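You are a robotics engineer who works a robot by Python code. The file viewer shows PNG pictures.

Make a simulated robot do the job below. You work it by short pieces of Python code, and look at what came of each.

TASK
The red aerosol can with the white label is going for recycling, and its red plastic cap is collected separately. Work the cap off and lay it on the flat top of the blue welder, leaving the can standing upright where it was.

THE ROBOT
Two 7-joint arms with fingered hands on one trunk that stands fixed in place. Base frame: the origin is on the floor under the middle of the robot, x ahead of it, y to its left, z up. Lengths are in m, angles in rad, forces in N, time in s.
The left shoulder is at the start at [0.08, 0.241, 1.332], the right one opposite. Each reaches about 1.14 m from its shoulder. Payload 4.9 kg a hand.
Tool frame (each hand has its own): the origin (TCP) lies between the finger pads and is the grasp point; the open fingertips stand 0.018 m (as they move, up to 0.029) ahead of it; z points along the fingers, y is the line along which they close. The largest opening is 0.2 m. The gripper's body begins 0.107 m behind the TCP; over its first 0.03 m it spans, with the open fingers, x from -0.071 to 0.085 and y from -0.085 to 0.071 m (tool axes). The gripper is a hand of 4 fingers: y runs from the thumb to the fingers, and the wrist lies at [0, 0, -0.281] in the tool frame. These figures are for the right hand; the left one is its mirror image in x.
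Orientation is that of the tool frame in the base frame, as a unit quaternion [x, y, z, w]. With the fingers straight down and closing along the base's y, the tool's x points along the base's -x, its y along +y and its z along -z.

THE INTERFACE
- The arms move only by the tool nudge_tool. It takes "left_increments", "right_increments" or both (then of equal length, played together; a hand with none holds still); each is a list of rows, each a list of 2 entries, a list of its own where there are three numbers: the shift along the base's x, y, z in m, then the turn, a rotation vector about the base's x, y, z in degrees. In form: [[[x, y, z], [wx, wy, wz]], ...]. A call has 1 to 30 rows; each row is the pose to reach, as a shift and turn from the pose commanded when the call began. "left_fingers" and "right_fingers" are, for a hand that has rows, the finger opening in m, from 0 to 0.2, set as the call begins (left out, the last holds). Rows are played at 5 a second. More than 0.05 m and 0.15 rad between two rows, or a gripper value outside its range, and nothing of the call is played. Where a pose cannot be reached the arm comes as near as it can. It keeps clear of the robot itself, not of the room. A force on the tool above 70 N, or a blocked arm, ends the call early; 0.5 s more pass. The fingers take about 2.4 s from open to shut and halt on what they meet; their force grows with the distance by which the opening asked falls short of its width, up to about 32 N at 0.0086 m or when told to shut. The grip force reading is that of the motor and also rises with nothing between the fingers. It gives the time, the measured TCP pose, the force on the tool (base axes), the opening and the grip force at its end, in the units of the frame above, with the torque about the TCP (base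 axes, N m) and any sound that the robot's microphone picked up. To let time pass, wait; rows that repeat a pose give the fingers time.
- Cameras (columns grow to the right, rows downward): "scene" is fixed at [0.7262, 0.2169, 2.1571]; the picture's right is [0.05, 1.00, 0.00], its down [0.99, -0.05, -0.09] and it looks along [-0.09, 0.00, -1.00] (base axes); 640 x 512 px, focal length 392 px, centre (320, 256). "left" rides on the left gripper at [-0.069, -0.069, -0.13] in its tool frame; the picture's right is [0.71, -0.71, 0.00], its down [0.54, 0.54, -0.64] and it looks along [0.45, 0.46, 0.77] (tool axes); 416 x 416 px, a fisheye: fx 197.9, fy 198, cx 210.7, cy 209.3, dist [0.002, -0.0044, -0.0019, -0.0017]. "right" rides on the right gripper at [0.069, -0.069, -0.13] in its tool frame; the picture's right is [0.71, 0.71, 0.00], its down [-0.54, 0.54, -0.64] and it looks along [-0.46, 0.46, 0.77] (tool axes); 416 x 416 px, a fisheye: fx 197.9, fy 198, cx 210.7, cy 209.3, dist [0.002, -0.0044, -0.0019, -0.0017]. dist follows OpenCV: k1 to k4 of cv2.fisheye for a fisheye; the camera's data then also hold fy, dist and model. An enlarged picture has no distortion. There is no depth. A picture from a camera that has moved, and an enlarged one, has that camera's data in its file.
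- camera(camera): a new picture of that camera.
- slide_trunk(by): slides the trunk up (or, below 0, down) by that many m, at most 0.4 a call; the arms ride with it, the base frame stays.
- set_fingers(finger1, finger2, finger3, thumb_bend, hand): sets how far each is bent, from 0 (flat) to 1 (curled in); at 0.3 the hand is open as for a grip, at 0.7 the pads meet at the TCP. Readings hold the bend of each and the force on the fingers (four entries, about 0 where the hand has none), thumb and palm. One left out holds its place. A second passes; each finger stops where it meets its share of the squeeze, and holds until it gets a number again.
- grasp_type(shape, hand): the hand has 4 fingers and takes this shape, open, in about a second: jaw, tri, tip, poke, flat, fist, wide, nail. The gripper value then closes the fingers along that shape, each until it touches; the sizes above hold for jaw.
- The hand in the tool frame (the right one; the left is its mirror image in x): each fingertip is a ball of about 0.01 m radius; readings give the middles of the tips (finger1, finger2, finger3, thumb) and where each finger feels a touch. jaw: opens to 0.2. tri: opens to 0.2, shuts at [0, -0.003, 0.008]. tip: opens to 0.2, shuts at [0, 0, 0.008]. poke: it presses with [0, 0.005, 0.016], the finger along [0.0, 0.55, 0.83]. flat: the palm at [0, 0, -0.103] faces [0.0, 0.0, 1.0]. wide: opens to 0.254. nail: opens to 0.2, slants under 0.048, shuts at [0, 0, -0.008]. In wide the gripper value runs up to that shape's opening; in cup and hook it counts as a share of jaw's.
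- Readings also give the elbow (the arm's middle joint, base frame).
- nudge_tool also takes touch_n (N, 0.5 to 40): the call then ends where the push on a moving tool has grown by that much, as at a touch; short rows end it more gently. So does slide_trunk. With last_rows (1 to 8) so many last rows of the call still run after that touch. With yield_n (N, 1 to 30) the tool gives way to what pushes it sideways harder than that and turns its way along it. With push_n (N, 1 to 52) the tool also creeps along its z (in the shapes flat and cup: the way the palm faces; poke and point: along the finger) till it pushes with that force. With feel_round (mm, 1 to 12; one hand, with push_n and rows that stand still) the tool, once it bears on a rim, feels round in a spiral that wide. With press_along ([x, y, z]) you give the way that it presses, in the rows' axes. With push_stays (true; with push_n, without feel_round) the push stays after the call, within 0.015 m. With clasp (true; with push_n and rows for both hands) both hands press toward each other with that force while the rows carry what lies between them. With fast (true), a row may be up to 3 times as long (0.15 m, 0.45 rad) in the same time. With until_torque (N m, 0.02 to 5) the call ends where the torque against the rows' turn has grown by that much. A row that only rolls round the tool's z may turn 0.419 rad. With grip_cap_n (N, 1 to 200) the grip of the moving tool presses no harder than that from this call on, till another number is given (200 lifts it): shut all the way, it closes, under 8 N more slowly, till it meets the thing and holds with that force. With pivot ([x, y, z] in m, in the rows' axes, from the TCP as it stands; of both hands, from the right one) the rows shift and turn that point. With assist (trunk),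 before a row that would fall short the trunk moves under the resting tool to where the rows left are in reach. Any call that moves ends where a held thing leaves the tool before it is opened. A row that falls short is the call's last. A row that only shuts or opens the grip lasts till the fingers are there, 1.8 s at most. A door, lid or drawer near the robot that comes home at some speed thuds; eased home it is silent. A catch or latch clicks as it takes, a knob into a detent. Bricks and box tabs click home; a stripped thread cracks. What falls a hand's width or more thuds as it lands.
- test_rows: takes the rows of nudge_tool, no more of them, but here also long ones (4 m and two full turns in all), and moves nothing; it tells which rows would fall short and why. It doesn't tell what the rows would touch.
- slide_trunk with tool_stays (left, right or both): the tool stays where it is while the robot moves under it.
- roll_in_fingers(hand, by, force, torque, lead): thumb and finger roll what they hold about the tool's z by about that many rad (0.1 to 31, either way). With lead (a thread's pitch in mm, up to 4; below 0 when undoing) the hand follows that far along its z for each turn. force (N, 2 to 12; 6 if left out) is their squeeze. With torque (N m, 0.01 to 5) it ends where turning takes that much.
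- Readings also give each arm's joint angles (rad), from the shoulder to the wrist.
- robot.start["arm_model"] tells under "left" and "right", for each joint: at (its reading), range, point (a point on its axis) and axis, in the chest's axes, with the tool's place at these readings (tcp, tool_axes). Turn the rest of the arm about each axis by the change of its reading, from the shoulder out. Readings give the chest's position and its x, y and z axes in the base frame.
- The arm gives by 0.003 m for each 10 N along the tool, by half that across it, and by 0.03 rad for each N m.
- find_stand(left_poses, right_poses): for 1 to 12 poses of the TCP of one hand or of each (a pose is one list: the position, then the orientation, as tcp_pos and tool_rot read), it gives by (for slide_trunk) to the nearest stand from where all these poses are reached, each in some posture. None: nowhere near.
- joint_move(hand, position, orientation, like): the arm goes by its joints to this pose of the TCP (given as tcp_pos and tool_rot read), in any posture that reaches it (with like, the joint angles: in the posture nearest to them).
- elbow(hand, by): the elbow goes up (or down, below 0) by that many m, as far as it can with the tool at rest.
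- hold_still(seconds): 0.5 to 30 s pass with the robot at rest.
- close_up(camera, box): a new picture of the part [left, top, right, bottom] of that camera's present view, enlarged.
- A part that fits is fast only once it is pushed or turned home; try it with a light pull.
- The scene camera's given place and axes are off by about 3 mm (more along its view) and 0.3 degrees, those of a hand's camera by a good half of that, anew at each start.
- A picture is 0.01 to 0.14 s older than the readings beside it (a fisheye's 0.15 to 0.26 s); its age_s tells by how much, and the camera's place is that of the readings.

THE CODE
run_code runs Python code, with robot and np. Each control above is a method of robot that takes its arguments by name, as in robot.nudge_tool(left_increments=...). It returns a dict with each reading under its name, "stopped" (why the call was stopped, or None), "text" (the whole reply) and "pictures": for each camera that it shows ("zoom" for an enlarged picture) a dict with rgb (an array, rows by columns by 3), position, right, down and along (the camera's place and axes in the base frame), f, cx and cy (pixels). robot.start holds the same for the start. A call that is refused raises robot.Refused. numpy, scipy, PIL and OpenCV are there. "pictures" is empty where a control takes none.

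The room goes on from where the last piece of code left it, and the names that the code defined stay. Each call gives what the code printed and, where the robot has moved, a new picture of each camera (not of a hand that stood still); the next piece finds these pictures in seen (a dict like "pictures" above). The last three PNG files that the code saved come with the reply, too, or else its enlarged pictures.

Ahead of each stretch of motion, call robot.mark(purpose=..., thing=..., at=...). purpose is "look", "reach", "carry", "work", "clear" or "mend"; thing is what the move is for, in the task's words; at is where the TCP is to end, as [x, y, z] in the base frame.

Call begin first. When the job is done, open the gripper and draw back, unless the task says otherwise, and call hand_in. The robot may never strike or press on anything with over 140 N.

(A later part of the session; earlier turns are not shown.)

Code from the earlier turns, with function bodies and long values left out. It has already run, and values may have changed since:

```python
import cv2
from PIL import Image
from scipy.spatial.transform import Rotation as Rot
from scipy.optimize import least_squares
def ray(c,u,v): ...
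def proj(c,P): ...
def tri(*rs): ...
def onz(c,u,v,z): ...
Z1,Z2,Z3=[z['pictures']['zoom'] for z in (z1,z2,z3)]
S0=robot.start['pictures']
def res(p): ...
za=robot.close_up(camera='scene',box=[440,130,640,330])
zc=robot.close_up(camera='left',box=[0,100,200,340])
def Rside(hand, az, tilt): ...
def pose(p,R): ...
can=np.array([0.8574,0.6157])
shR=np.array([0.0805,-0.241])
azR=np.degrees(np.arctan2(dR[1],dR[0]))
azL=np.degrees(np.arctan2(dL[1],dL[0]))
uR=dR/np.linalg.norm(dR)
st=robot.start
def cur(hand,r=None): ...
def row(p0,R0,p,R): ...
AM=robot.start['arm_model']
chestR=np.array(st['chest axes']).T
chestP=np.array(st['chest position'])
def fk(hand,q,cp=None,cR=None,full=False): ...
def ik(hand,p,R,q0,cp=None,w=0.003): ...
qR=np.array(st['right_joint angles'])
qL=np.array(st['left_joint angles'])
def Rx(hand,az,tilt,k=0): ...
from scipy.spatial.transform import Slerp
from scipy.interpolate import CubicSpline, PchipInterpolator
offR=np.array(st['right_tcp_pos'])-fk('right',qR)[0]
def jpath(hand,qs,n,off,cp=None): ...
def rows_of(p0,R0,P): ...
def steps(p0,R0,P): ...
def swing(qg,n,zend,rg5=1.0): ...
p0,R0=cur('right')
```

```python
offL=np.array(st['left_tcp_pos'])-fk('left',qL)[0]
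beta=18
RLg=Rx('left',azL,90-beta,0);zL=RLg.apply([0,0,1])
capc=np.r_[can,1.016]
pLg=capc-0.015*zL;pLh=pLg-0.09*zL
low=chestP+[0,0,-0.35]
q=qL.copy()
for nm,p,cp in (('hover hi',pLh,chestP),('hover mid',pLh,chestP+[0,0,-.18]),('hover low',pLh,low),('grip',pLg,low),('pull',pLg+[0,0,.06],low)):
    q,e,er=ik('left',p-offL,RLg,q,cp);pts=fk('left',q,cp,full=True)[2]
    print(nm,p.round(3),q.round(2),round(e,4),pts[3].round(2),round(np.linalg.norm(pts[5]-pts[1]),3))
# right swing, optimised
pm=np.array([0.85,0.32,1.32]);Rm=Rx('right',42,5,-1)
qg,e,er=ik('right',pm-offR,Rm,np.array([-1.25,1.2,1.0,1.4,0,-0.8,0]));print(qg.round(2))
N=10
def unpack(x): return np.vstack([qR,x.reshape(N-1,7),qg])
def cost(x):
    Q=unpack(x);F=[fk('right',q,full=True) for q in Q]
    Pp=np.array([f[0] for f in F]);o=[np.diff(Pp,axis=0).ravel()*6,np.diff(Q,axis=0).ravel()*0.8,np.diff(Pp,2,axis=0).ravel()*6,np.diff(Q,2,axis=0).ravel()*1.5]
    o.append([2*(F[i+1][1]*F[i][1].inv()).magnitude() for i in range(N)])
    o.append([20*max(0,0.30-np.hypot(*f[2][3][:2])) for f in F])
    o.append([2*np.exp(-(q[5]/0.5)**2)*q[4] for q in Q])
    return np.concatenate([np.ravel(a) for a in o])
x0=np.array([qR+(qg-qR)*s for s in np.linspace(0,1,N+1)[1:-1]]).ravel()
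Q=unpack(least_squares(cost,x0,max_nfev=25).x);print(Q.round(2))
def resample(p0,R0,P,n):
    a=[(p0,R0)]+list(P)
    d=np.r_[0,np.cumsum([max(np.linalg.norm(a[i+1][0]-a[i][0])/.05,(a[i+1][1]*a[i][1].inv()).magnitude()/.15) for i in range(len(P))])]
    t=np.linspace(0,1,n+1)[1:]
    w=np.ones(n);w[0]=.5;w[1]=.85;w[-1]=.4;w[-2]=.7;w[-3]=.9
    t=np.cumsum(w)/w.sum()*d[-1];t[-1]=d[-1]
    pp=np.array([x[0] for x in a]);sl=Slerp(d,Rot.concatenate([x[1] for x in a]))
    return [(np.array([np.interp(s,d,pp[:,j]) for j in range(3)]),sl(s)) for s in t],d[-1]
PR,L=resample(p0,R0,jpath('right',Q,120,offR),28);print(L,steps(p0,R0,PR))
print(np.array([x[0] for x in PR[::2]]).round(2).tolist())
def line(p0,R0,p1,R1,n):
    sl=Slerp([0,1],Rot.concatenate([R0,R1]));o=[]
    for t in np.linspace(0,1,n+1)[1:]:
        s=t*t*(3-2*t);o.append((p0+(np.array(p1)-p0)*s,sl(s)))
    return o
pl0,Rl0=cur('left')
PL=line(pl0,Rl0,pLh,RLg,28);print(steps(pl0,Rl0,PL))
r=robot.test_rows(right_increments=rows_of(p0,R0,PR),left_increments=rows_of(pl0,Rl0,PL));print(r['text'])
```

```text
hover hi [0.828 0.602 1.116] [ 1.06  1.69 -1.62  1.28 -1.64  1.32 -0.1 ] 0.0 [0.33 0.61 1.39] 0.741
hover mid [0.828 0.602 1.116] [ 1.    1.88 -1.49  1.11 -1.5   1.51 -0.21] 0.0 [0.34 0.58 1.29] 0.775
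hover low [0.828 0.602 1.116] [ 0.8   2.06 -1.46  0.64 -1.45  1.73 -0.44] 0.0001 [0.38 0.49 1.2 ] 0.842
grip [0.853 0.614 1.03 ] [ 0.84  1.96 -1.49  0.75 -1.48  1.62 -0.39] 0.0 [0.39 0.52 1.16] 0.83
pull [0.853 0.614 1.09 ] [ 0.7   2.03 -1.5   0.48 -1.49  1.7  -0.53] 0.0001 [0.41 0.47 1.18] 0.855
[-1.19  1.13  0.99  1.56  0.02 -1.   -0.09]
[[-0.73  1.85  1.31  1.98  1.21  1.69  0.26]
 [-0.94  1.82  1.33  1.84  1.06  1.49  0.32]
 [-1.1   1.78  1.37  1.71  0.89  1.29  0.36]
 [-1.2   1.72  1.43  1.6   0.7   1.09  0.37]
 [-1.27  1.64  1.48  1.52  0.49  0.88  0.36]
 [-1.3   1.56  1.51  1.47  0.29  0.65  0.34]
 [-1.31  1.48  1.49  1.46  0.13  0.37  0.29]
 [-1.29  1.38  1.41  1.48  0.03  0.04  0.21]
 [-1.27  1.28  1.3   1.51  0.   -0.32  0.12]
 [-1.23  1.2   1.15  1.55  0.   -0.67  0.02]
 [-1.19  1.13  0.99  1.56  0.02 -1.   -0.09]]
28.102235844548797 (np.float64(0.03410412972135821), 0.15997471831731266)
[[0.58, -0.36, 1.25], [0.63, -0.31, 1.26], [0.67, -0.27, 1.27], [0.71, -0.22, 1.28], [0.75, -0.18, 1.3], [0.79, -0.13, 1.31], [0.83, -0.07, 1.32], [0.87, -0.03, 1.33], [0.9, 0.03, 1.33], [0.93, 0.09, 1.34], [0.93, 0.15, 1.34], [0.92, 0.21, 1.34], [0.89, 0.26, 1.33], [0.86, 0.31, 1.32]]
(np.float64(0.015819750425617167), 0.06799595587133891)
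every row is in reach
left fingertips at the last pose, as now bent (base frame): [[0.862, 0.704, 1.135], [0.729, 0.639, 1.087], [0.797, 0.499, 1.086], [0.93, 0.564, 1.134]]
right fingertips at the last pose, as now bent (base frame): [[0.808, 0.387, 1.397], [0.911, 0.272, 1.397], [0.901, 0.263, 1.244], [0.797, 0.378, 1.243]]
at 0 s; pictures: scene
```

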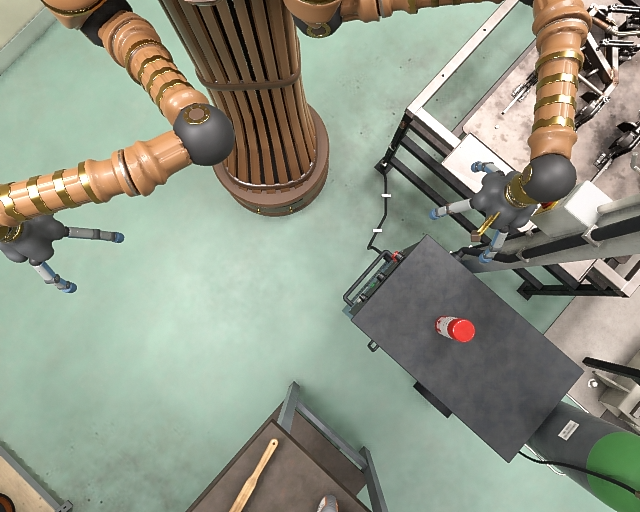

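```python
ZA=za['pictures']['zoom'];L0=S0['left']
print('clamp',tri(ray(ZA,342,320),ray(L0,310/3,515/3)))
print('box corner',tri(ray(ZA,358,228),ray(L0,385/3,690/3)))
print('box corner2',tri(ray(ZA,411,274),ray(L0,312/3,688/3)))
print('cable bend',tri(ray(ZA,190,305),ray(L0,520/3,360/3)))
print('cart post',tri(ray(S0['scene'],295,383),ray(S0['right'],191,179)))
PR,L=resample(p0,R0,jpath('right',Q,120,offR),30);print(L,steps(p0,R0,PR))
PL=line(pl0,Rl0,pLh,RLg,30)
r=robot.test_rows(right_increments=rows_of(p0,R0,PR),left_increments=rows_of(pl0,Rl0,PL));print(r['text'])
_=robot.close_up(camera='scene',box=[335,230,435,330])
_=robot.close_up(camera='right',box=[245,170,330,260])
_=robot.close_up(camera='scene',box=[0,200,130,304])
```

```text
clamp (array([0.65194696, 0.80031577, 1.0496131 ]), [0.00215271431704856, 0.0021527143170485628])
box corner (array([0.56917778, 0.76060064, 1.16986516]), [0.0017096694216609358, 0.0017096694216608048])
box corner2 (array([0.60449997, 0.82518828, 1.14274814]), [0.012170447381496939, 0.01217044738149707])
cable bend (array([0.60314451, 0.71160104, 0.82722627]), [0.006783530393582698, 0.006783530393582849])
cart post (array([ 1.21594594,  0.05349078, -0.0227519 ]), [0.003518547076126124, 0.0035185470761262493])
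28.102235844548797 (np.float64(0.032055677738571056), 0.14868892514309423)
every row is in reach
left fingertips at the last pose, as now bent (base frame): [[0.862, 0.704, 1.135], [0.729, 0.639, 1.087], [0.797, 0.499, 1.086], [0.93, 0.564, 1.134]]
right fingertips at the last pose, as now bent (base frame): [[0.808, 0.387, 1.397], [0.911, 0.272, 1.397], [0.901, 0.263, 1.244], [0.797, 0.378, 1.243]]
at 0 s; pictures: scene, 074_zoom.png, 075_zoom.png, 076_zoom.png
```

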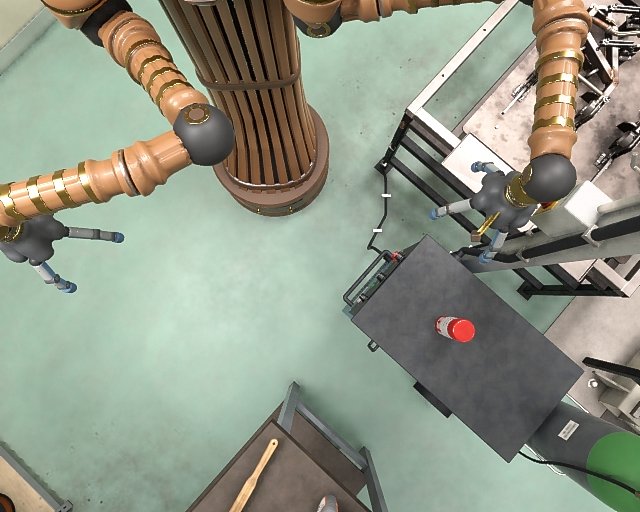

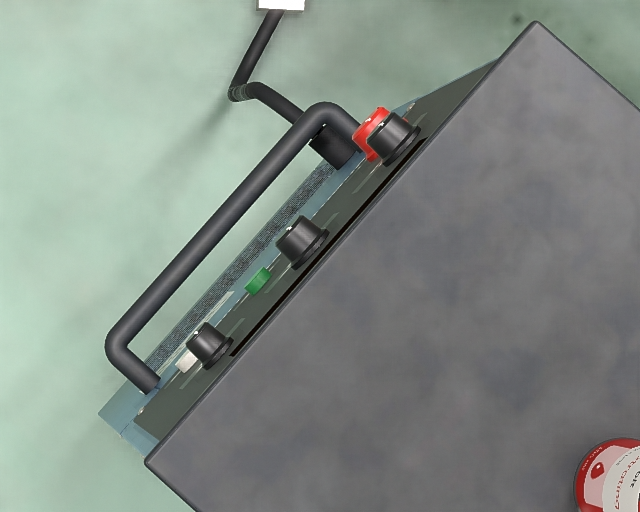

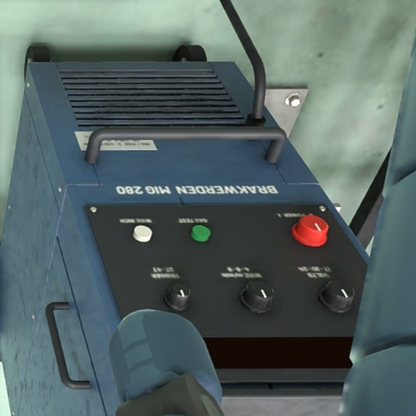

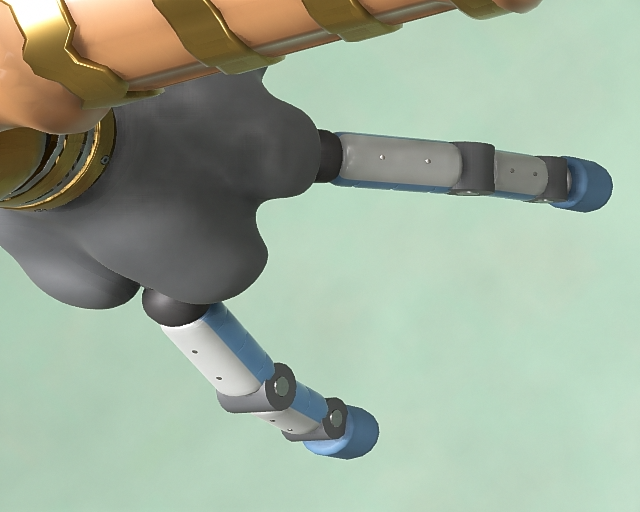

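```python
PL=[(p+np.array([0,-0.015*np.sin(np.pi*(i+1)/30),0]),R) for i,(p,R) in enumerate(line(pl0,Rl0,pLh,RLg,30))]
def show(r,hands=('left','right')):
    print('t',r['time'],'stopped:',r['stopped'])
    for h in hands:
        print(h,'p',r[h+'_tcp_pos'],'q',r[h+'_tool_rot'],'F',r[h+'_contact_force'],'T',r[h+'_wrist_torque'],'gap',r[h+'_finger_gap'],'gf',r[h+'_finger_force'])
        print('   joints',r[h+'_joint angles'],'elbow',r[h+'_elbow'],'ff',r[h+'_finger forces'],'bend',r[h+'_bend'])
        print('   tips',r[h+'_fingertips'])
    print('chest',r['chest position'],r['trunk travel left (down, up)'])
    print([l for l in r['text'].split('\n') if not l.startswith(('left_','right_','time','chest','trunk travel'))])
robot.mark(purpose='reach',thing='red aerosol can and its cap',at=[float(v) for v in pm])
r=robot.nudge_tool(right_increments=rows_of(p0,R0,PR),left_increments=rows_of(pl0,Rl0,PL),left_fingers=0.125,right_fingers=0.13)
show(r);st=r
```

```text
t 7.4 stopped: None
left p [0.8263, 0.6008, 1.1173] q [-0.571, 0.806, -0.026, 0.153] F [0.0, 0.1, 0.3] T [0.04, 0.02, 0.01] gap 0.1253 gf 0.1
   joints [1.059, 1.759, -1.702, 1.286, -1.555, 1.253, -0.091] elbow [0.3324, 0.6027, 1.4128] ff [0.1, 0.0, 0.0, 0.1, 0.0, 0.0] bend [0.45, 0.45, 0.45, 0.45]
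   tips [[-0.0718, 0.0002, 0.0083], [-0.0004, 0.071, 0.008], [0.0723, 0.0006, 0.0091], [-0.0001, -0.0722, 0.0082]]
right p [0.8474, 0.3206, 1.3213] q [0.535, 0.509, 0.674, 0.018] F [-0.3, -0.6, -0.8] T [0.0, 0.02, 0.02] gap 0.1301 gf 0.0
   joints [-1.326, 1.754, 1.733, 1.574, -0.173, -0.946, -0.923] elbow [0.2284, 0.176, 1.4086] ff [0.0, 0.1, 0.1, 0.0, 0.1, 0.0] bend [0.44, 0.44, 0.44, 0.44]
   tips [[0.0755, 0.0001, 0.0076], [-0.0002, 0.0756, 0.008], [-0.0744, 0.0008, 0.0076], [-0.0009, -0.0756, 0.0082]]
chest [0.0071, 0.0055, 1.3329] [-0.35, 0.49]
["left joints allow a turn about the tool's z of: [2.793, -3.142]", "right joints allow a turn about the tool's z of: [0.175, -6.283]"]
at 7 s; pictures: scene, right, left
```

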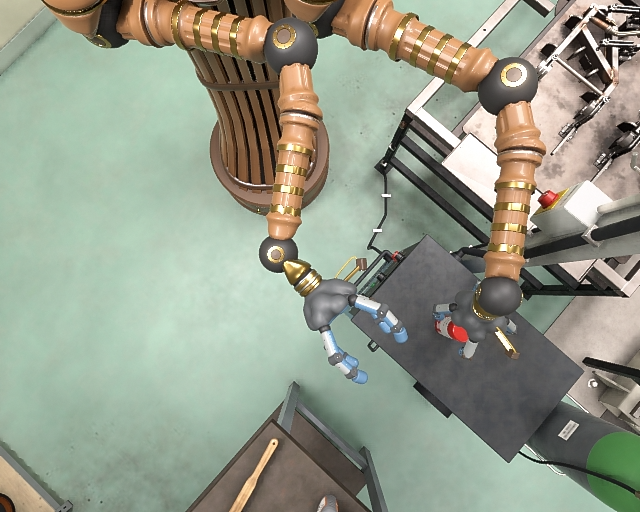

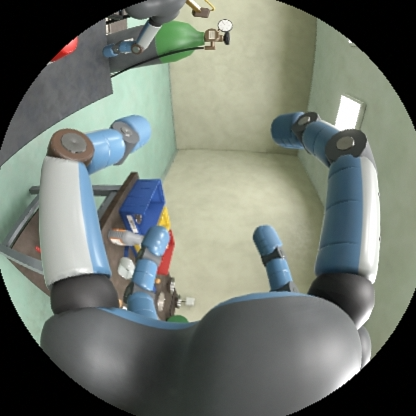

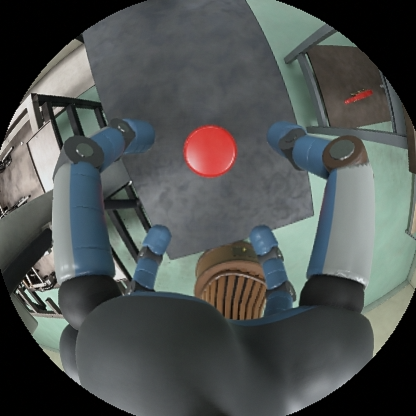

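```python
S1={k:dict(v) for k,v in seen.items()}
im=Image.fromarray(S1['right']['rgb']);im.resize((1248,1248),Image.LANCZOS).save('a.png')
zs=robot.close_up(camera='scene',box=[280,245,430,395]);ZS1=zs['pictures']['zoom']
Image.fromarray(ZS1['rgb']).resize((1280,1024),Image.LANCZOS).save('b.png')
zl=robot.close_up(camera='left',box=[170,112,250,192]);ZL1=zl['pictures']['zoom']
Image.fromarray(ZL1['rgb']).resize((832,832),Image.LANCZOS).save('c.png')
def totool(c,hand,r):
    p,R=cur(hand,r);d=dict(c)
    d['position']=R.inv().apply(c['position']-p)
    for k in ('right','down','along'): d[k]=R.inv().apply(c[k])
    return d
def onplane(c,u,v,ax,val):
    o,d=ray(c,u,v);return o+d*(val-o[ax])/d[ax]
ct=totool(S1['right'],'right',st);c0=totool(S0['right'],'right',robot.start)
print(ct['position'])
for nm,c,uv in (('knuckle .13',ct,(72,146)),('dip .13',ct,(125,131)),('knuckle .2',c0,(73,147)),('dip .2',c0,(92,106))):
    print(nm,onplane(c,*uv,0,0.011).round(4))
```

```text
[ 0.06896715 -0.06867324 -0.12861861]
knuckle .13 [ 0.011  -0.0949 -0.0595]
dip .13 [ 0.011  -0.0826 -0.0193]
knuckle .2 [ 0.011  -0.0929 -0.063 ]
dip .2 [ 0.011  -0.1083 -0.0237]
at 7 s; pictures: a.png, b.png, c.png
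```

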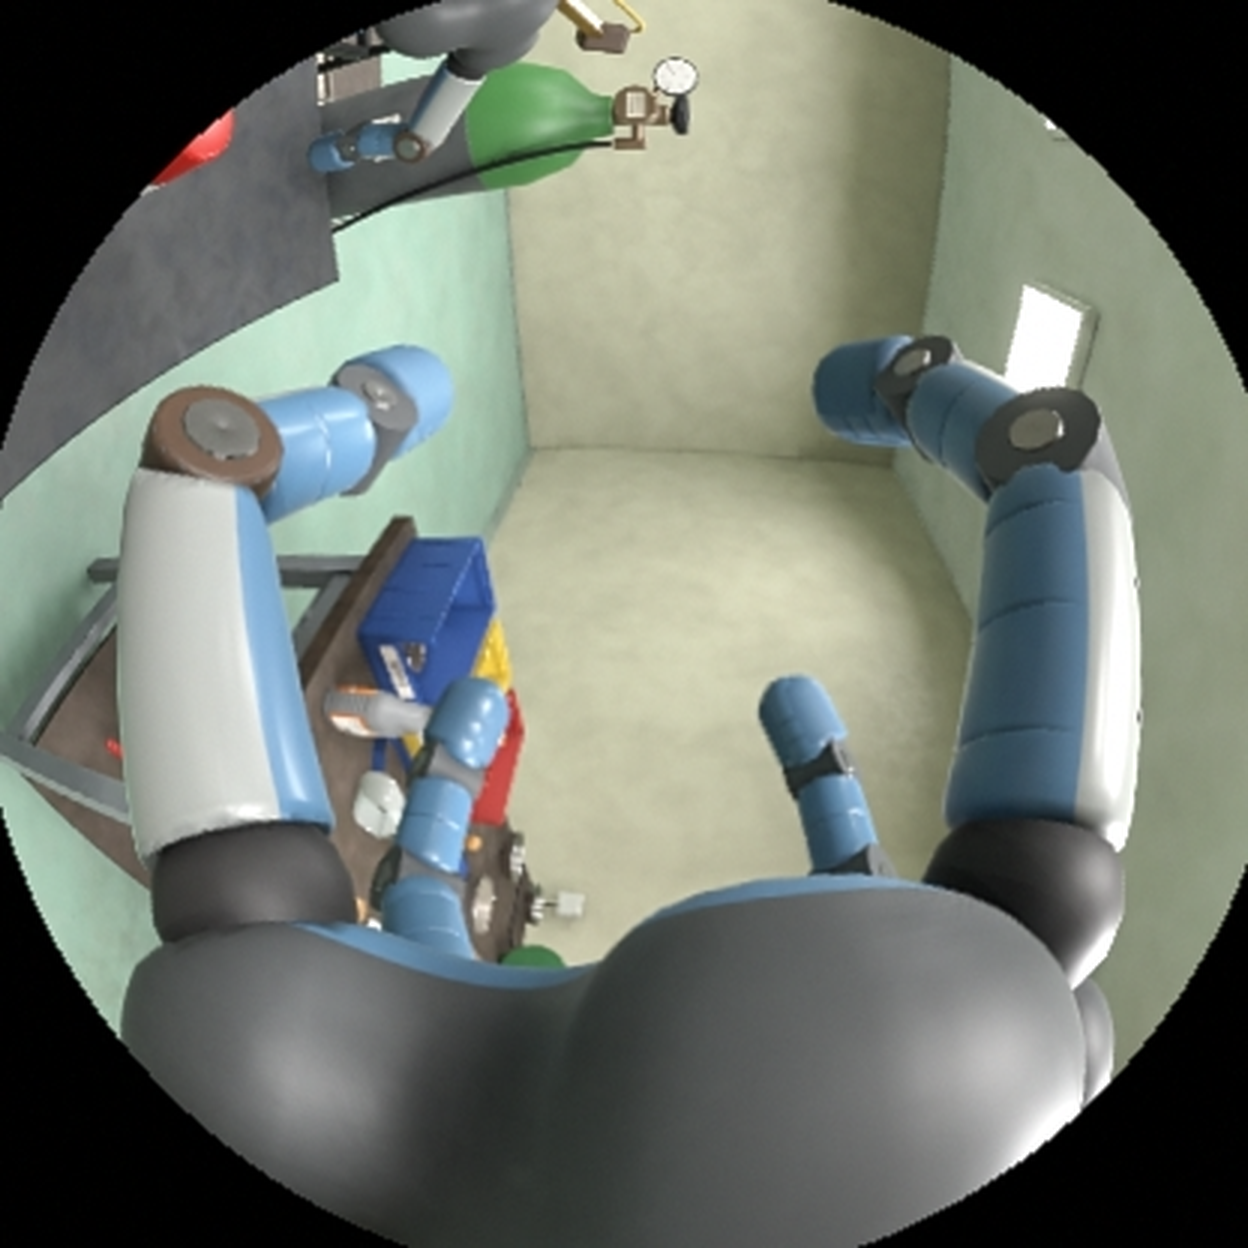

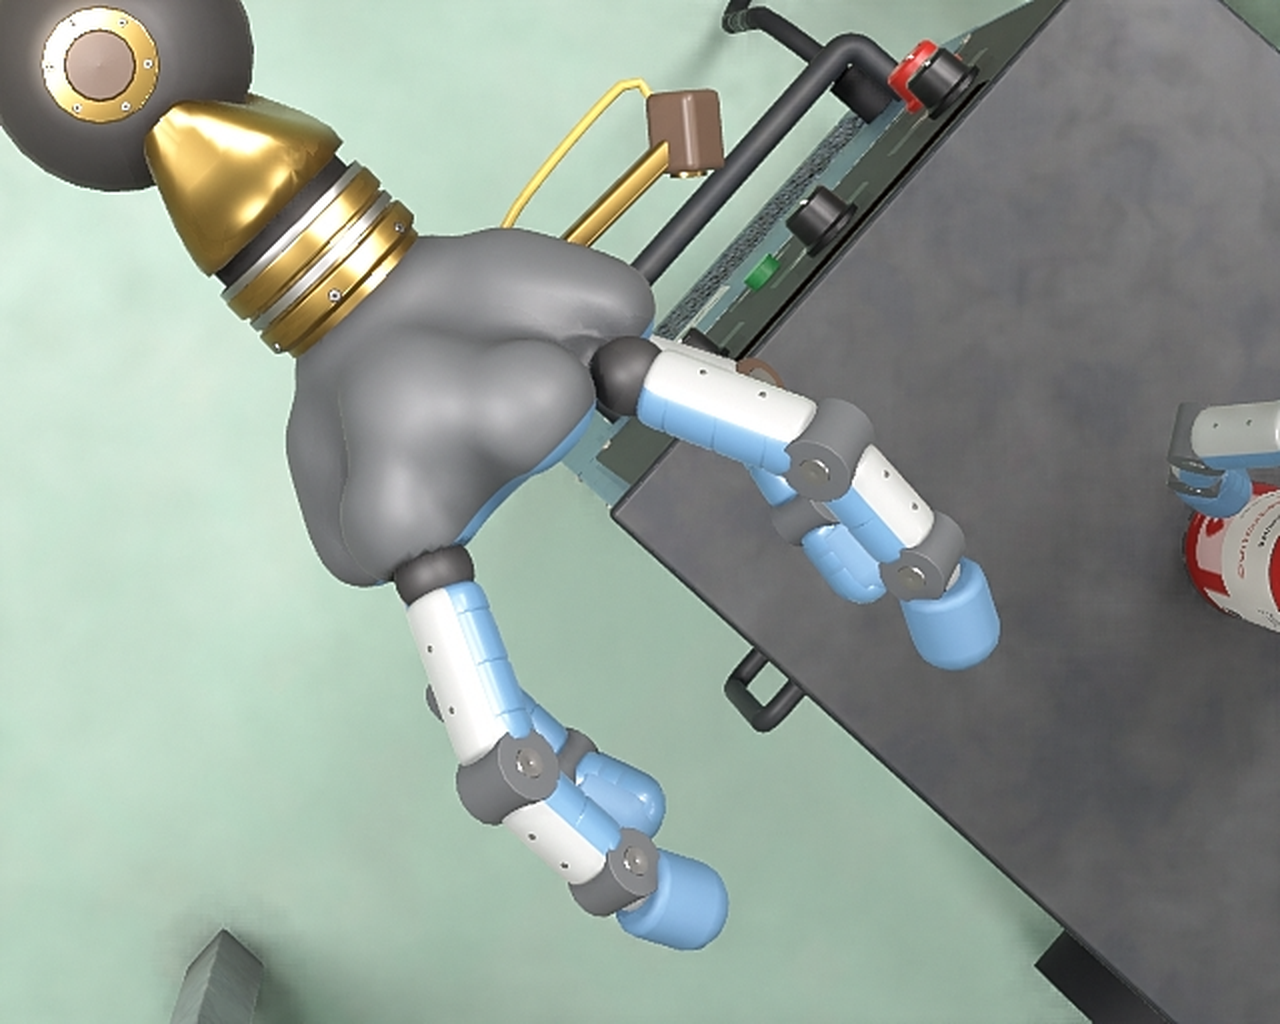

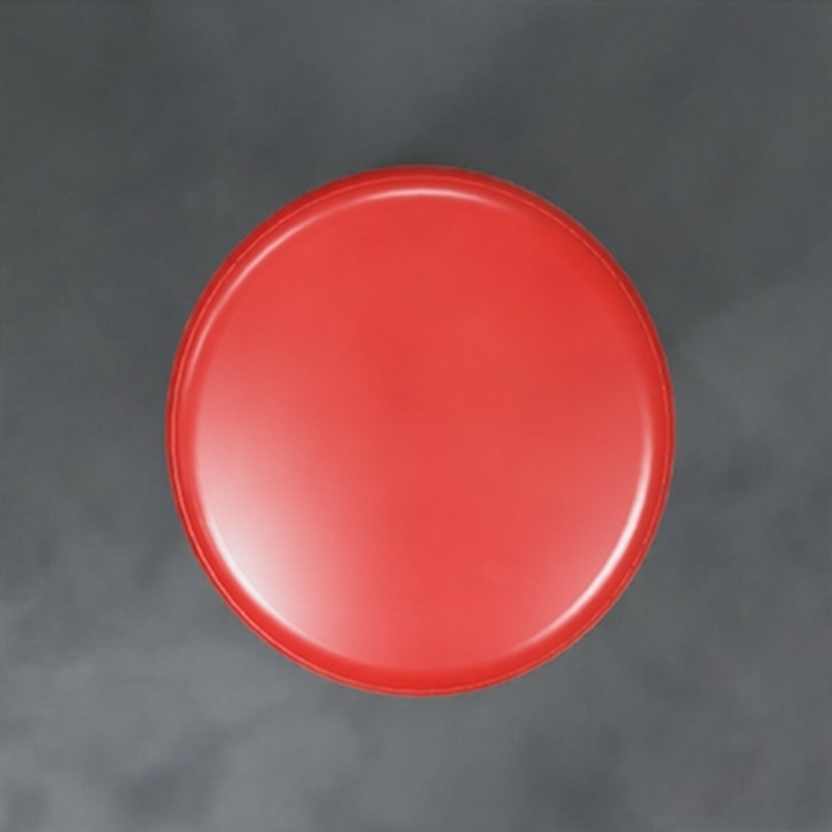

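```python
def zoom(cam,box): return robot.close_up(camera=cam,box=box)['pictures']['zoom']
ZLa=zoom('left',[151,239,191,279]);ZLb=zoom('left',[293,195,333,235]);ZRa=zoom('right',[40,20,130,110])
ZSa=zoom('scene',[395,205,460,257]);ZSb=zoom('scene',[550,345,615,397]);ZSc=zoom('scene',[480,430,545,482])
def tile(L,name,s=1.5):
    ims=[cv2.resize(z['rgb'],None,fx=s,fy=s,interpolation=cv2.INTER_CUBIC) for z in L]
    Image.fromarray(np.hstack(ims)).save(name)
tile([ZLa,ZLb,ZRa],'a.png',1);tile([ZSa,ZSb,ZSc],'b.png',1)
ZC=zc['pictures']['zoom'];tile([ZC],'c.png',3)
```

```text
at 7 s; pictures: a.png, b.png, c.png
```

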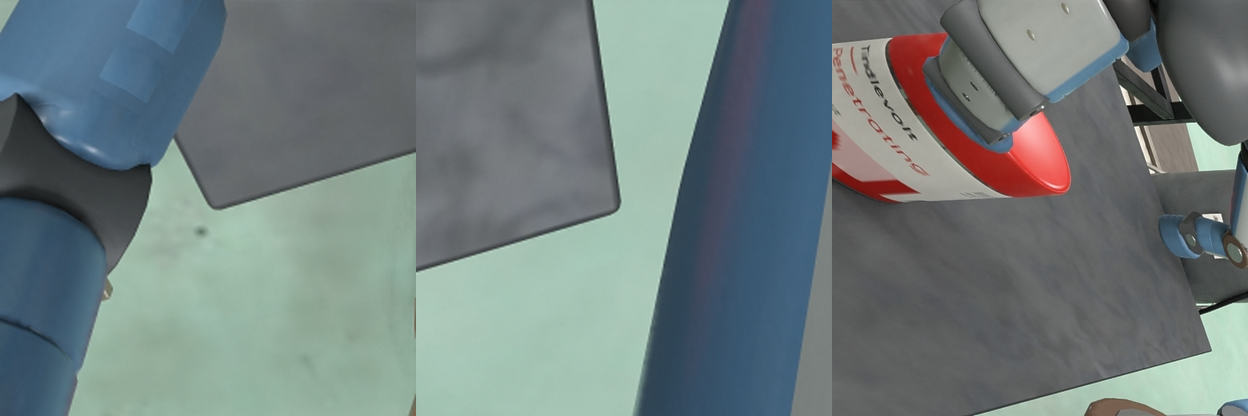

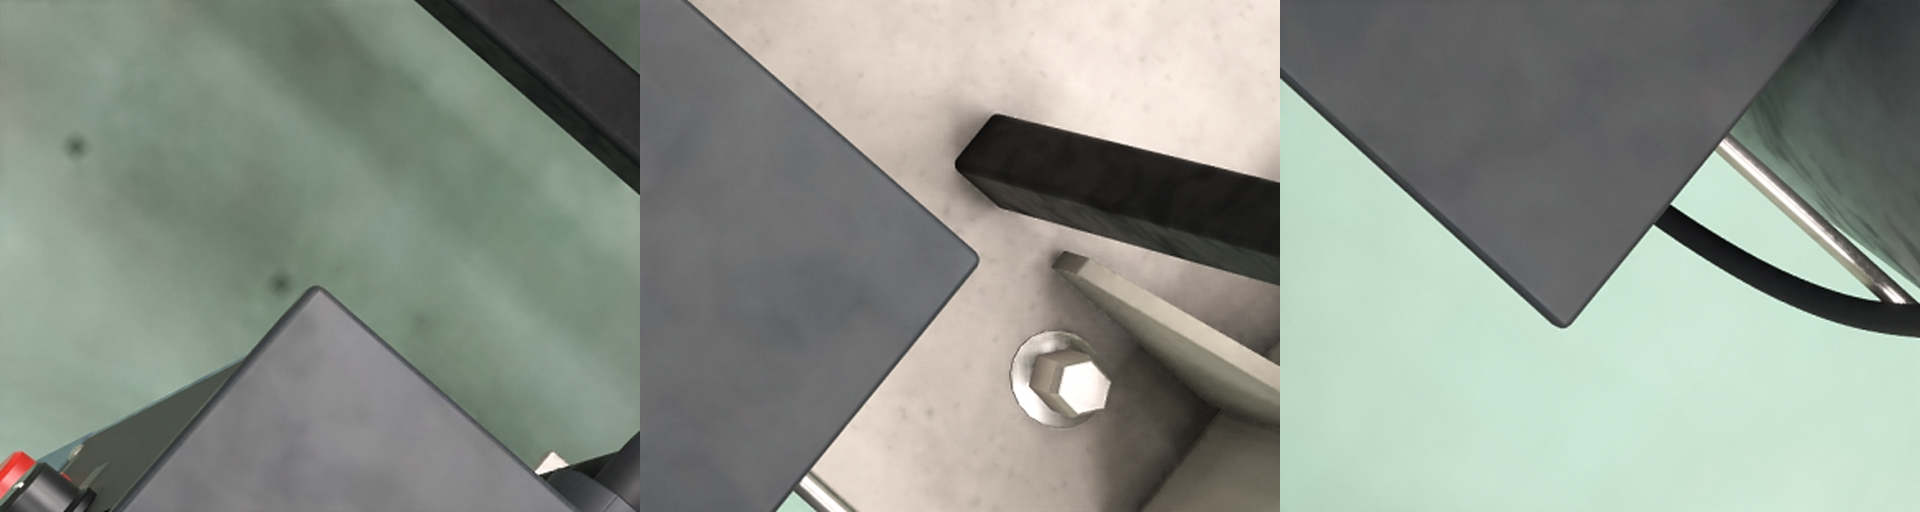

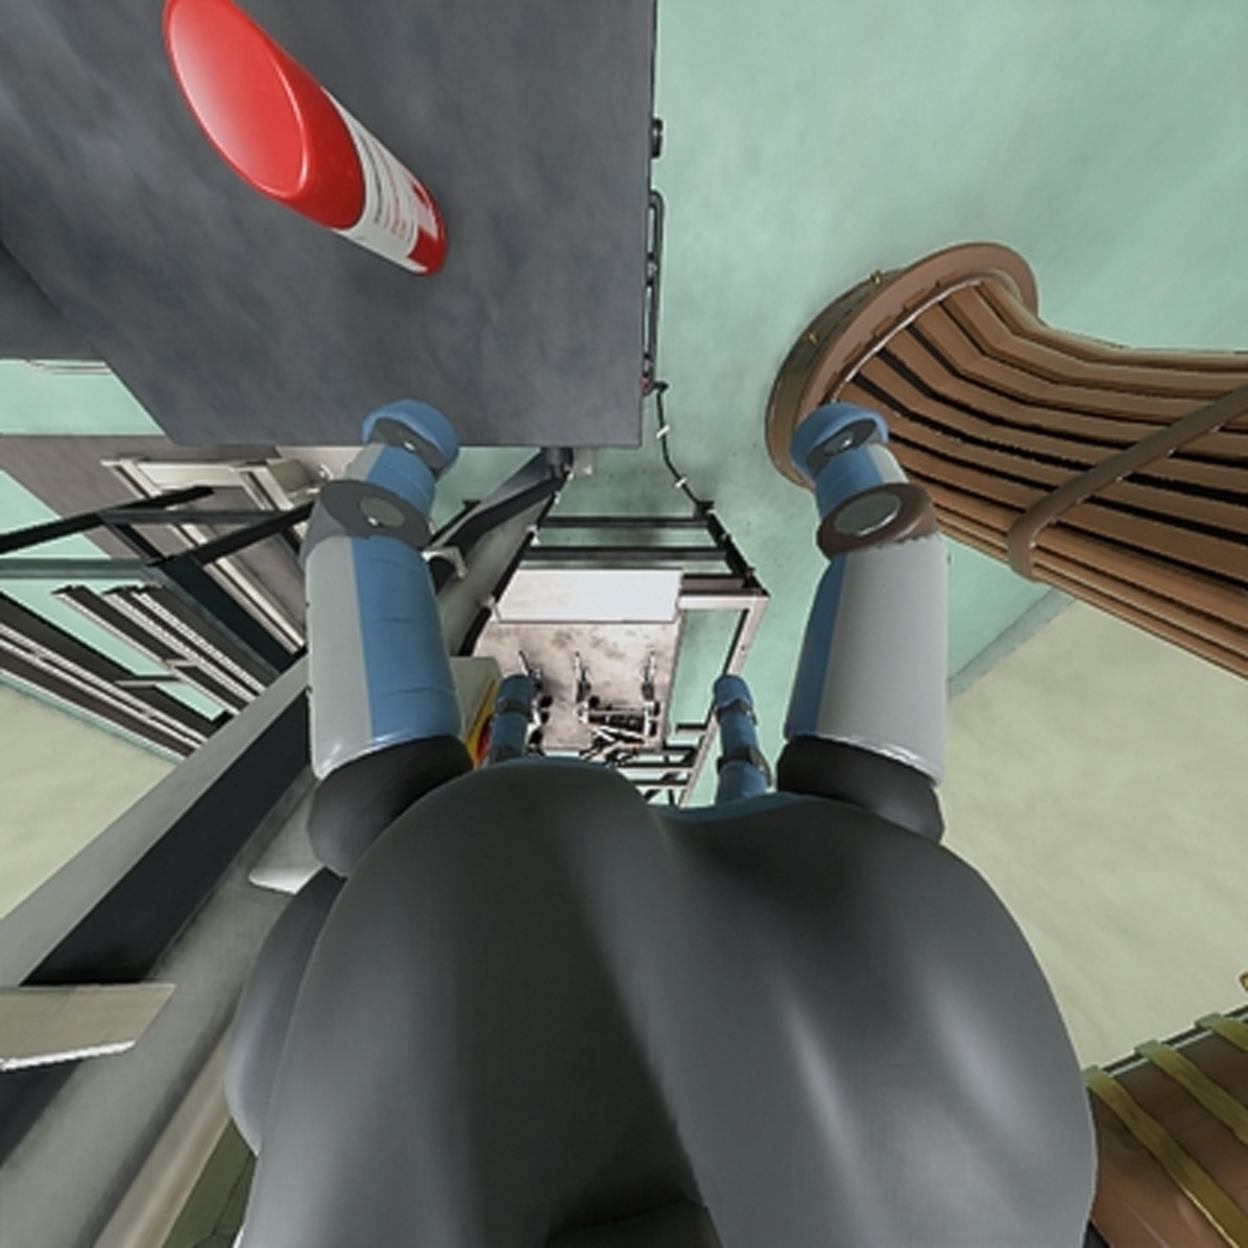

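```python
def adj(c,e):
    # e: 3 shift + 3 turn, in the camera's own axes
    M=np.c_[c['right'],c['down'],c['along']];d=dict(c)
    d['position']=c['position']+M@e[:3];M2=M@Rot.from_rotvec(e[3:]).as_matrix()
    d['right'],d['down'],d['along']=M2.T
    return d
# cap outline from above
def redmask(im):
    a=im.astype(int);return ((a[...,0]-a[...,1]>40)&(a[...,0]>90)).astype(np.uint8)
m=redmask(ZL1['rgb']);cn=max(cv2.findContours(m,cv2.RETR_EXTERNAL,cv2.CHAIN_APPROX_NONE)[0],key=len)[:,0,:]
top1=[tuple(x) for x in cn[::len(cn)//16].astype(float)]
H=lambda pts,s:[(u/s,v/s) for u,v in pts]
circ=[('s',Z1,'top',H([(793,520),(760,440),(700,407),(760,605),(680,637)],2)),
('s',Z1,'low',H([(510,495),(530,430),(580,398),(520,545),(560,598)],2)),
('s',Z1,'base',H([(380,460),(400,400),(450,368),(395,520),(430,552)],2)),
('l',Z2,'top',H([(260,40),(275,130),(320,210),(390,285)],2)),
('l',Z2,'low',H([(578,300),(560,220),(520,150),(560,358)],2)),
('l',Z2,'base',H([(712,385),(700,330),(690,433),(670,280)],2)),
('l',ZL1,'top',top1),
('r',ZRa,'top',[(1071-832,180),(1062-832,145),(1046-832,113)]),
('r',ZRa,'low',[(887-832,45),(895-832,80),(925-832,128),(965-832,172),(1000-832,195)])]
corn=[(0,'s',ZSa,(316,283)),(0,'l',ZLa,(215,211)),(0,'l',ZC,(640/3,444/3)),
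(1,'s',ZS1,(609/2,514/2)),(1,'l',ZLb,(622-416,211)),
(2,'s',ZSc,(1564-1280,331)),(2,'r',ZRa,(1212-832,351)),
(3,'s',ZSb,(982-640,260)),(3,'l',Z2,(139,352.5))]
def res2(p,det=False):
    x,y,zt,zl,zb,r=p[:6];C=p[6:14].reshape(4,2);E={'s':p[14:20],'l':p[20:26],'r':p[26:32]};o=[]
    for cam,c,k,pts in circ:
        z,rr={'top':(zt-0.003,r-0.0005),'low':(zl,r),'base':(zb+0.001,r)}[k];cc=adj(c,E[cam])
        for u,v in pts:
            P=onz(cc,u,v,z);o.append((np.hypot(P[0]-x,P[1]-y)-rr)/0.0007)
    for i,cam,c,uv in corn:
        oo,d=ray(adj(c,E[cam]),*uv);o+=list(np.cross(np.r_[C[i],zb-0.002]-oo,d)/0.001)
    o+=list(E['s']/[.003,.003,.005,.005,.005,.005])
    for k in 'lr': o+=list(E[k]/[.0017,.0017,.0025,.003,.003,.003])
    return np.array(o)
s=least_squares(res2,np.r_[.857,.615,1.035,.987,.857,.033,.556,.59,.825,.314,1.298,.787,1.031,1.057,np.zeros(18)])
cov=np.linalg.inv(s.jac.T@s.jac)
print(s.x[:14].round(4),np.sqrt(np.diag(cov))[:6].round(4));print(s.x[14:].reshape(3,6).round(4));print(s.fun.round(1))
```

```text
[0.8535 0.614  1.0404 0.9896 0.8609 0.0321 0.5488 0.5819 0.8205 0.3088
 1.2968 0.7842 1.0248 1.0581] [0.0008 0.0008 0.0021 0.0023 0.0027 0.0002]
[[-0.0023 -0.0027 -0.0022  0.0016 -0.0007 -0.0001]
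 [-0.0002  0.0002  0.001  -0.0017 -0.0006 -0.0018]
 [ 0.0004 -0.0014  0.0031 -0.0007  0.0005  0.001 ]]
[-0.7 -0.2 -0.3 -0.2  0.5 -0.9  0.7 -0.6 -1.2  0.3 -0.4  0.4 -0.1  0.4
 -0.3 -2.7  1.7  1.3  0.3 -0.9 -1.1 -1.6  1.   1.   1.7  0.6  4.1 -0.1
 -0.1 -0.3 -0.2 -0.4 -0.5 -0.3 -0.6 -0.4 -0.6 -0.3 -0.5 -0.3 -0.2 -0.
 -0.1 -0.1 -2.1 -0.4  2.5 -0.  -0.7  0.   1.9  0.8  0.3  0.6  0.1 -0.3
  1.5  0.1 -0.  -1.8 -0.1  0.  -0.5 -0.  -0.1  0.4 -0.3 -0.1  0.1 -0.
  0.1 -0.1  0.  -0.6  0.3  0.1  0.8 -0.6  0.1 -0.8 -0.9 -0.4  0.3 -0.1
 -0.  -0.1  0.1  0.4 -0.6 -0.2 -0.6  0.2 -0.8  1.2 -0.2  0.2  0.3]
at 7 s; pictures: none, as the robot has not moved
```

```python
can=s.x[:2].copy();ztop,zlow,ztab=s.x[2:5];Efit={'s':s.x[14:20],'l':s.x[20:26],'r':s.x[26:32]}
robot.mark(purpose='reach',thing='red aerosol can',at=[0.847,0.321,0.971])
r=robot.slide_trunk(by=-0.35,tool_stays='left')
show(r);st=r
```

```text
t 13.3 stopped: None
left p [0.8268, 0.6009, 1.1177] q [-0.574, 0.804, -0.024, 0.154] F [0.5, -0.1, 0.3] T [0.02, -0.03, 0.02] gap 0.1253 gf 0.0
   joints [0.812, 2.098, -1.55, 0.663, -1.363, 1.695, -0.436] elbow [0.3748, 0.4932, 1.2107] ff [0.0, 0.0, 0.0, 0.1, 0.0, 0.0] bend [0.45, 0.45, 0.45, 0.45]
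   tips [[-0.0718, 0.0002, 0.0083], [-0.0004, 0.071, 0.008], [0.0723, 0.0006, 0.0091], [-0.0001, -0.0722, 0.0082]]
right p [0.8479, 0.3197, 0.9713] q [0.536, 0.508, 0.675, 0.019] F [0.3, 0.5, 0.2] T [0.04, -0.01, 0.01] gap 0.1301 gf 0.1
   joints [-1.323, 1.759, 1.744, 1.567, -0.171, -0.941, -0.934] elbow [0.2248, 0.174, 1.0603] ff [0.0, 0.1, 0.0, 0.1, 0.1, 0.0] bend [0.44, 0.44, 0.44, 0.44]
   tips [[0.0755, 0.0001, 0.0076], [-0.0002, 0.0756, 0.008], [-0.0744, 0.0008, 0.0076], [-0.0009, -0.0756, 0.0082]]
chest [0.0047, 0.0039, 0.9845] [0.0, 0.84]
[]
at 13 s; pictures: scene, right
```

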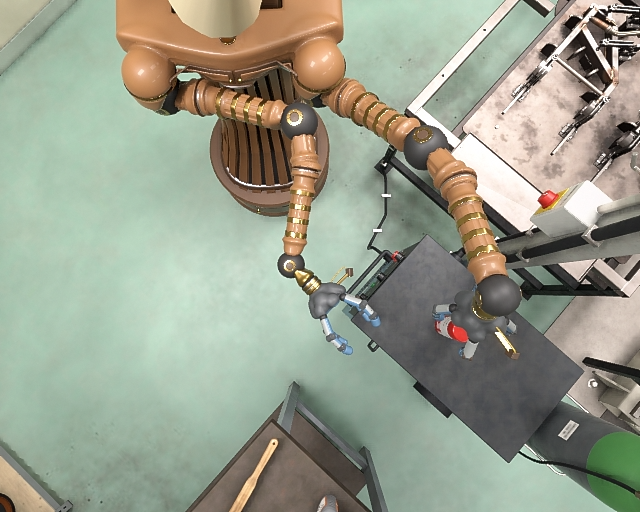

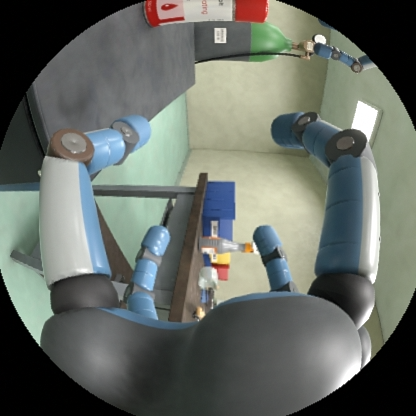

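```python
ZRb=zoom('right',[135,0,280,60])
Image.fromarray(ZRb['rgb']).resize((1248,1248),Image.LANCZOS).save('a.png')
def circle(c,z,r_,n=72):
    t=np.linspace(0,2*np.pi,n);return np.c_[c[0]+r_*np.cos(t),c[1]+r_*np.sin(t),np.full(n,z)]
def overlay(c,name,sc=3,e=None):
    im=cv2.resize(c['rgb'],None,fx=sc,fy=sc,interpolation=cv2.INTER_CUBIC).copy()
    cc=adj(c,e) if e is not None else c
    for z in (ztop,zlow,ztab):
        for u,v in proj(cc,circle(can,z,0.032)): cv2.circle(im,(int((u+.5)*sc),int((v+.5)*sc)),1,(0,255,0),-1)
    Image.fromarray(im).save(name)
overlay(ZRb,'a.png',3)
dR=can-shR;azR=np.degrees(np.arctan2(dR[1],dR[0]));uR=dR/np.linalg.norm(dR);DR=np.linalg.norm(dR);print(DR,azR)
p0,R0=cur('right')
for tilt in (8,10,12):
    Rt=Rx('right',azR,tilt,-1)
    P=line(p0,R0,np.r_[shR+uR*1.04,0.95],Rt,8)+[(np.r_[shR+uR*d,0.935],Rt) for d in (1.08,1.11,1.13,1.135,1.138,1.141,1.144,1.147,1.15,1.155,1.16)]
    print(tilt,robot.test_rows(right_increments=rows_of(p0,R0,P))['text'].split('\n')[0])
```

```text
1.1526588018644173 47.885139162120076
8 right hand would fall short: row 16, 17, 18, 19 (row 16: the arm is stretched; short by 0.004 m and 0.0 rad; no clear posture reaches the last pose from here; with assist the robot looks for a place from which the rows are in reach)
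10 right hand would fall short: row 16, 17, 18, 19 (row 16: the arm is stretched; short by 0.005 m and 0.0 rad; no clear posture reaches the last pose from here; with assist the robot looks for a place from which the rows are in reach)
12 right hand would fall short: row 15, 16, 17, 18, 19 (row 15: the arm is stretched; short by 0.004 m and 0.0 rad; no clear posture reaches the last pose from here; with assist the robot looks for a place from which the rows are in reach)
at 13 s; pictures: scene, a.png
```

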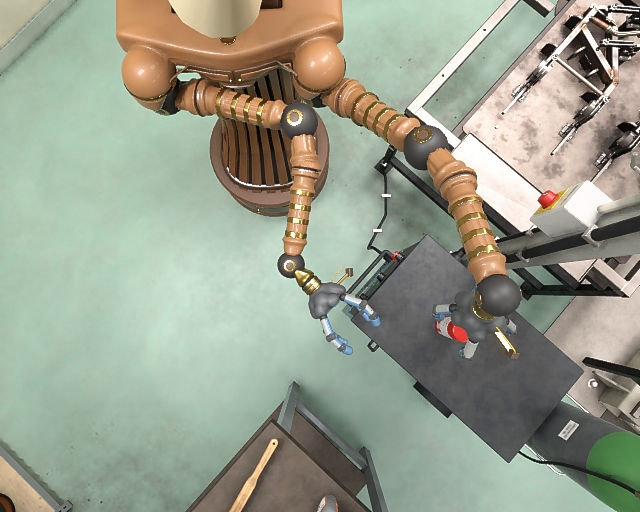

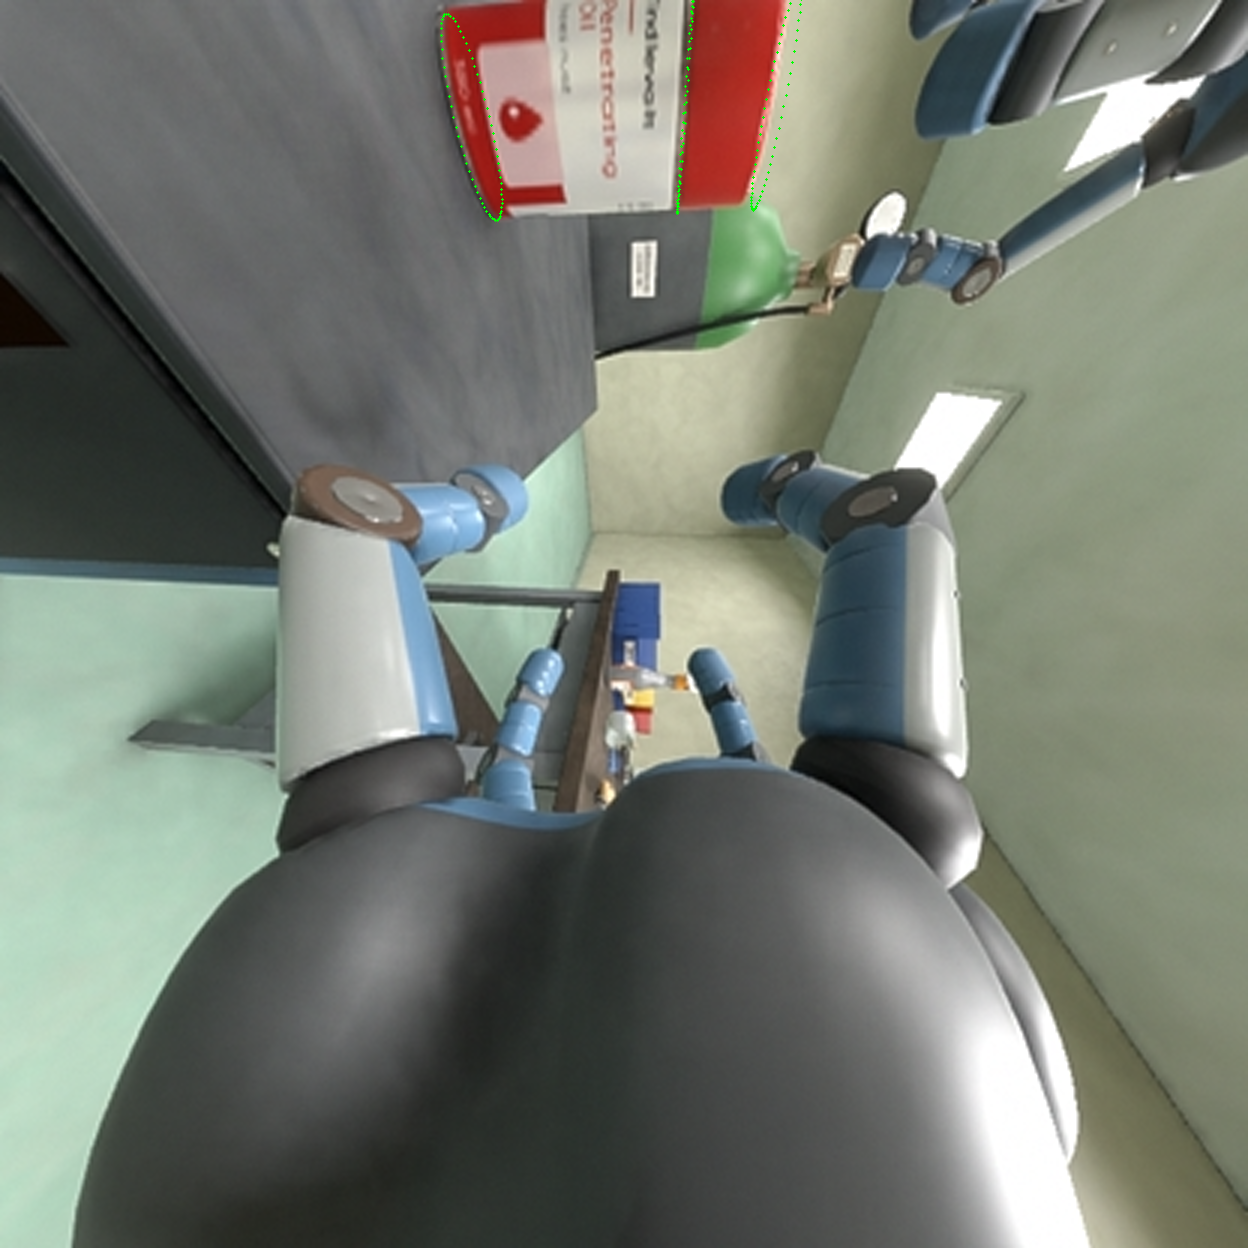

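```python
RLg=Rx('left',azR,70,0);zL=RLg.apply([0,0,1])
pLg=np.r_[can,1.017]-0.008*zL
RRg=Rx('right',azR,9,-1);hR=0.936
def bez(p0,R0,c,p1,R1,n,rs=1.0):
    sl=Slerp([0,1],Rot.concatenate([R0,R1]));o=[]
    for t in np.linspace(0,1,n+1)[1:]:
        s_=t*t*(3-2*t);o.append(((1-s_)**2*p0+2*s_*(1-s_)*np.array(c)+s_**2*np.array(p1),sl(min(1,s_*rs))))
    return o
pl0,Rl0=cur('left');p0,R0=cur('right')
n=14
PL=bez(pl0,Rl0,pLg+[0,0,0.075]-0.005*np.r_[uR,0],pLg,RLg,n,1.4)
pRp=np.r_[shR+uR*1.045,0.941]
PR=bez(p0,R0,np.r_[shR+uR*0.975,0.955],pRp,RRg,n,1.2)
print(steps(pl0,Rl0,PL),steps(p0,R0,PR))
t=robot.test_rows(right_increments=rows_of(p0,R0,PR),left_increments=rows_of(pl0,Rl0,PL));print(t['text'])
if t['text'].startswith('every row'):
    robot.mark(purpose='reach',thing='red plastic cap and the can under it',at=[float(v) for v in pLg])
    r=robot.nudge_tool(right_increments=rows_of(p0,R0,PR),left_increments=rows_of(pl0,Rl0,PL),left_fingers=0.095,right_fingers=0.126)
    show(r);st=r;print(pLg,pRp)
```

```text
(np.float64(0.011545780373505312), 0.05694644823872575) (np.float64(0.028972421461086032), 0.01596845177899891)
every row is in reach
left fingertips at the last pose, as now bent (base frame): [[0.849, 0.683, 1.034], [0.784, 0.613, 0.999], [0.86, 0.544, 0.999], [0.924, 0.615, 1.034]]
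right fingertips at the last pose, as now bent (base frame): [[0.753, 0.582, 0.992], [0.832, 0.511, 0.992], [0.821, 0.499, 0.887], [0.742, 0.57, 0.887]]
t 17.7 stopped: None
left p [0.8507, 0.6119, 1.0247] q [0.714, -0.678, -0.004, -0.174] F [1.0, -0.1, 0.0] T [0.02, 0.05, -0.04] gap 0.0934 gf 0.0
   joints [0.826, 2.025, -1.651, 0.824, -1.445, 1.581, 0.045] elbow [0.3837, 0.5065, 1.174] ff [0.1, 0.0, 0.0, 0.1, 0.0, 0.0] bend [0.51, 0.51, 0.51, 0.51]
   tips [[-0.0571, 0.0005, 0.008], [0.0002, 0.0572, 0.0081], [0.0563, -0.0002, 0.008], [-0.0008, -0.0574, 0.0079]]
right p [0.7799, 0.5339, 0.9394] q [0.522, 0.552, 0.651, -0.016] F [-0.1, -0.1, -0.6] T [0.01, 0.03, 0.02] gap 0.1256 gf 0.1
   joints [-1.34, 1.312, 1.129, 1.176, -0.204, -0.7, -0.119] elbow [0.2157, 0.1714, 0.887] ff [0.1, 0.1, 0.0, 0.0, 0.0, 0.0] bend [0.45, 0.45, 0.45, 0.45]
   tips [[0.0732, 0.0004, 0.0078], [-0.0002, 0.073, 0.0083], [-0.0728, -0.0005, 0.0078], [0.0, -0.0721, 0.0079]]
chest [0.0051, 0.0042, 0.9842] [0.0, 0.84]
["left joints allow a turn about the tool's z of: [2.967, -2.967]", "right joints allow a turn about the tool's z of: [0.0, -6.283]"]
[0.85166002 0.61201483 1.02451754] [0.7812969  0.53418301 0.941     ]
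at 18 s; pictures: scene, right, left
```

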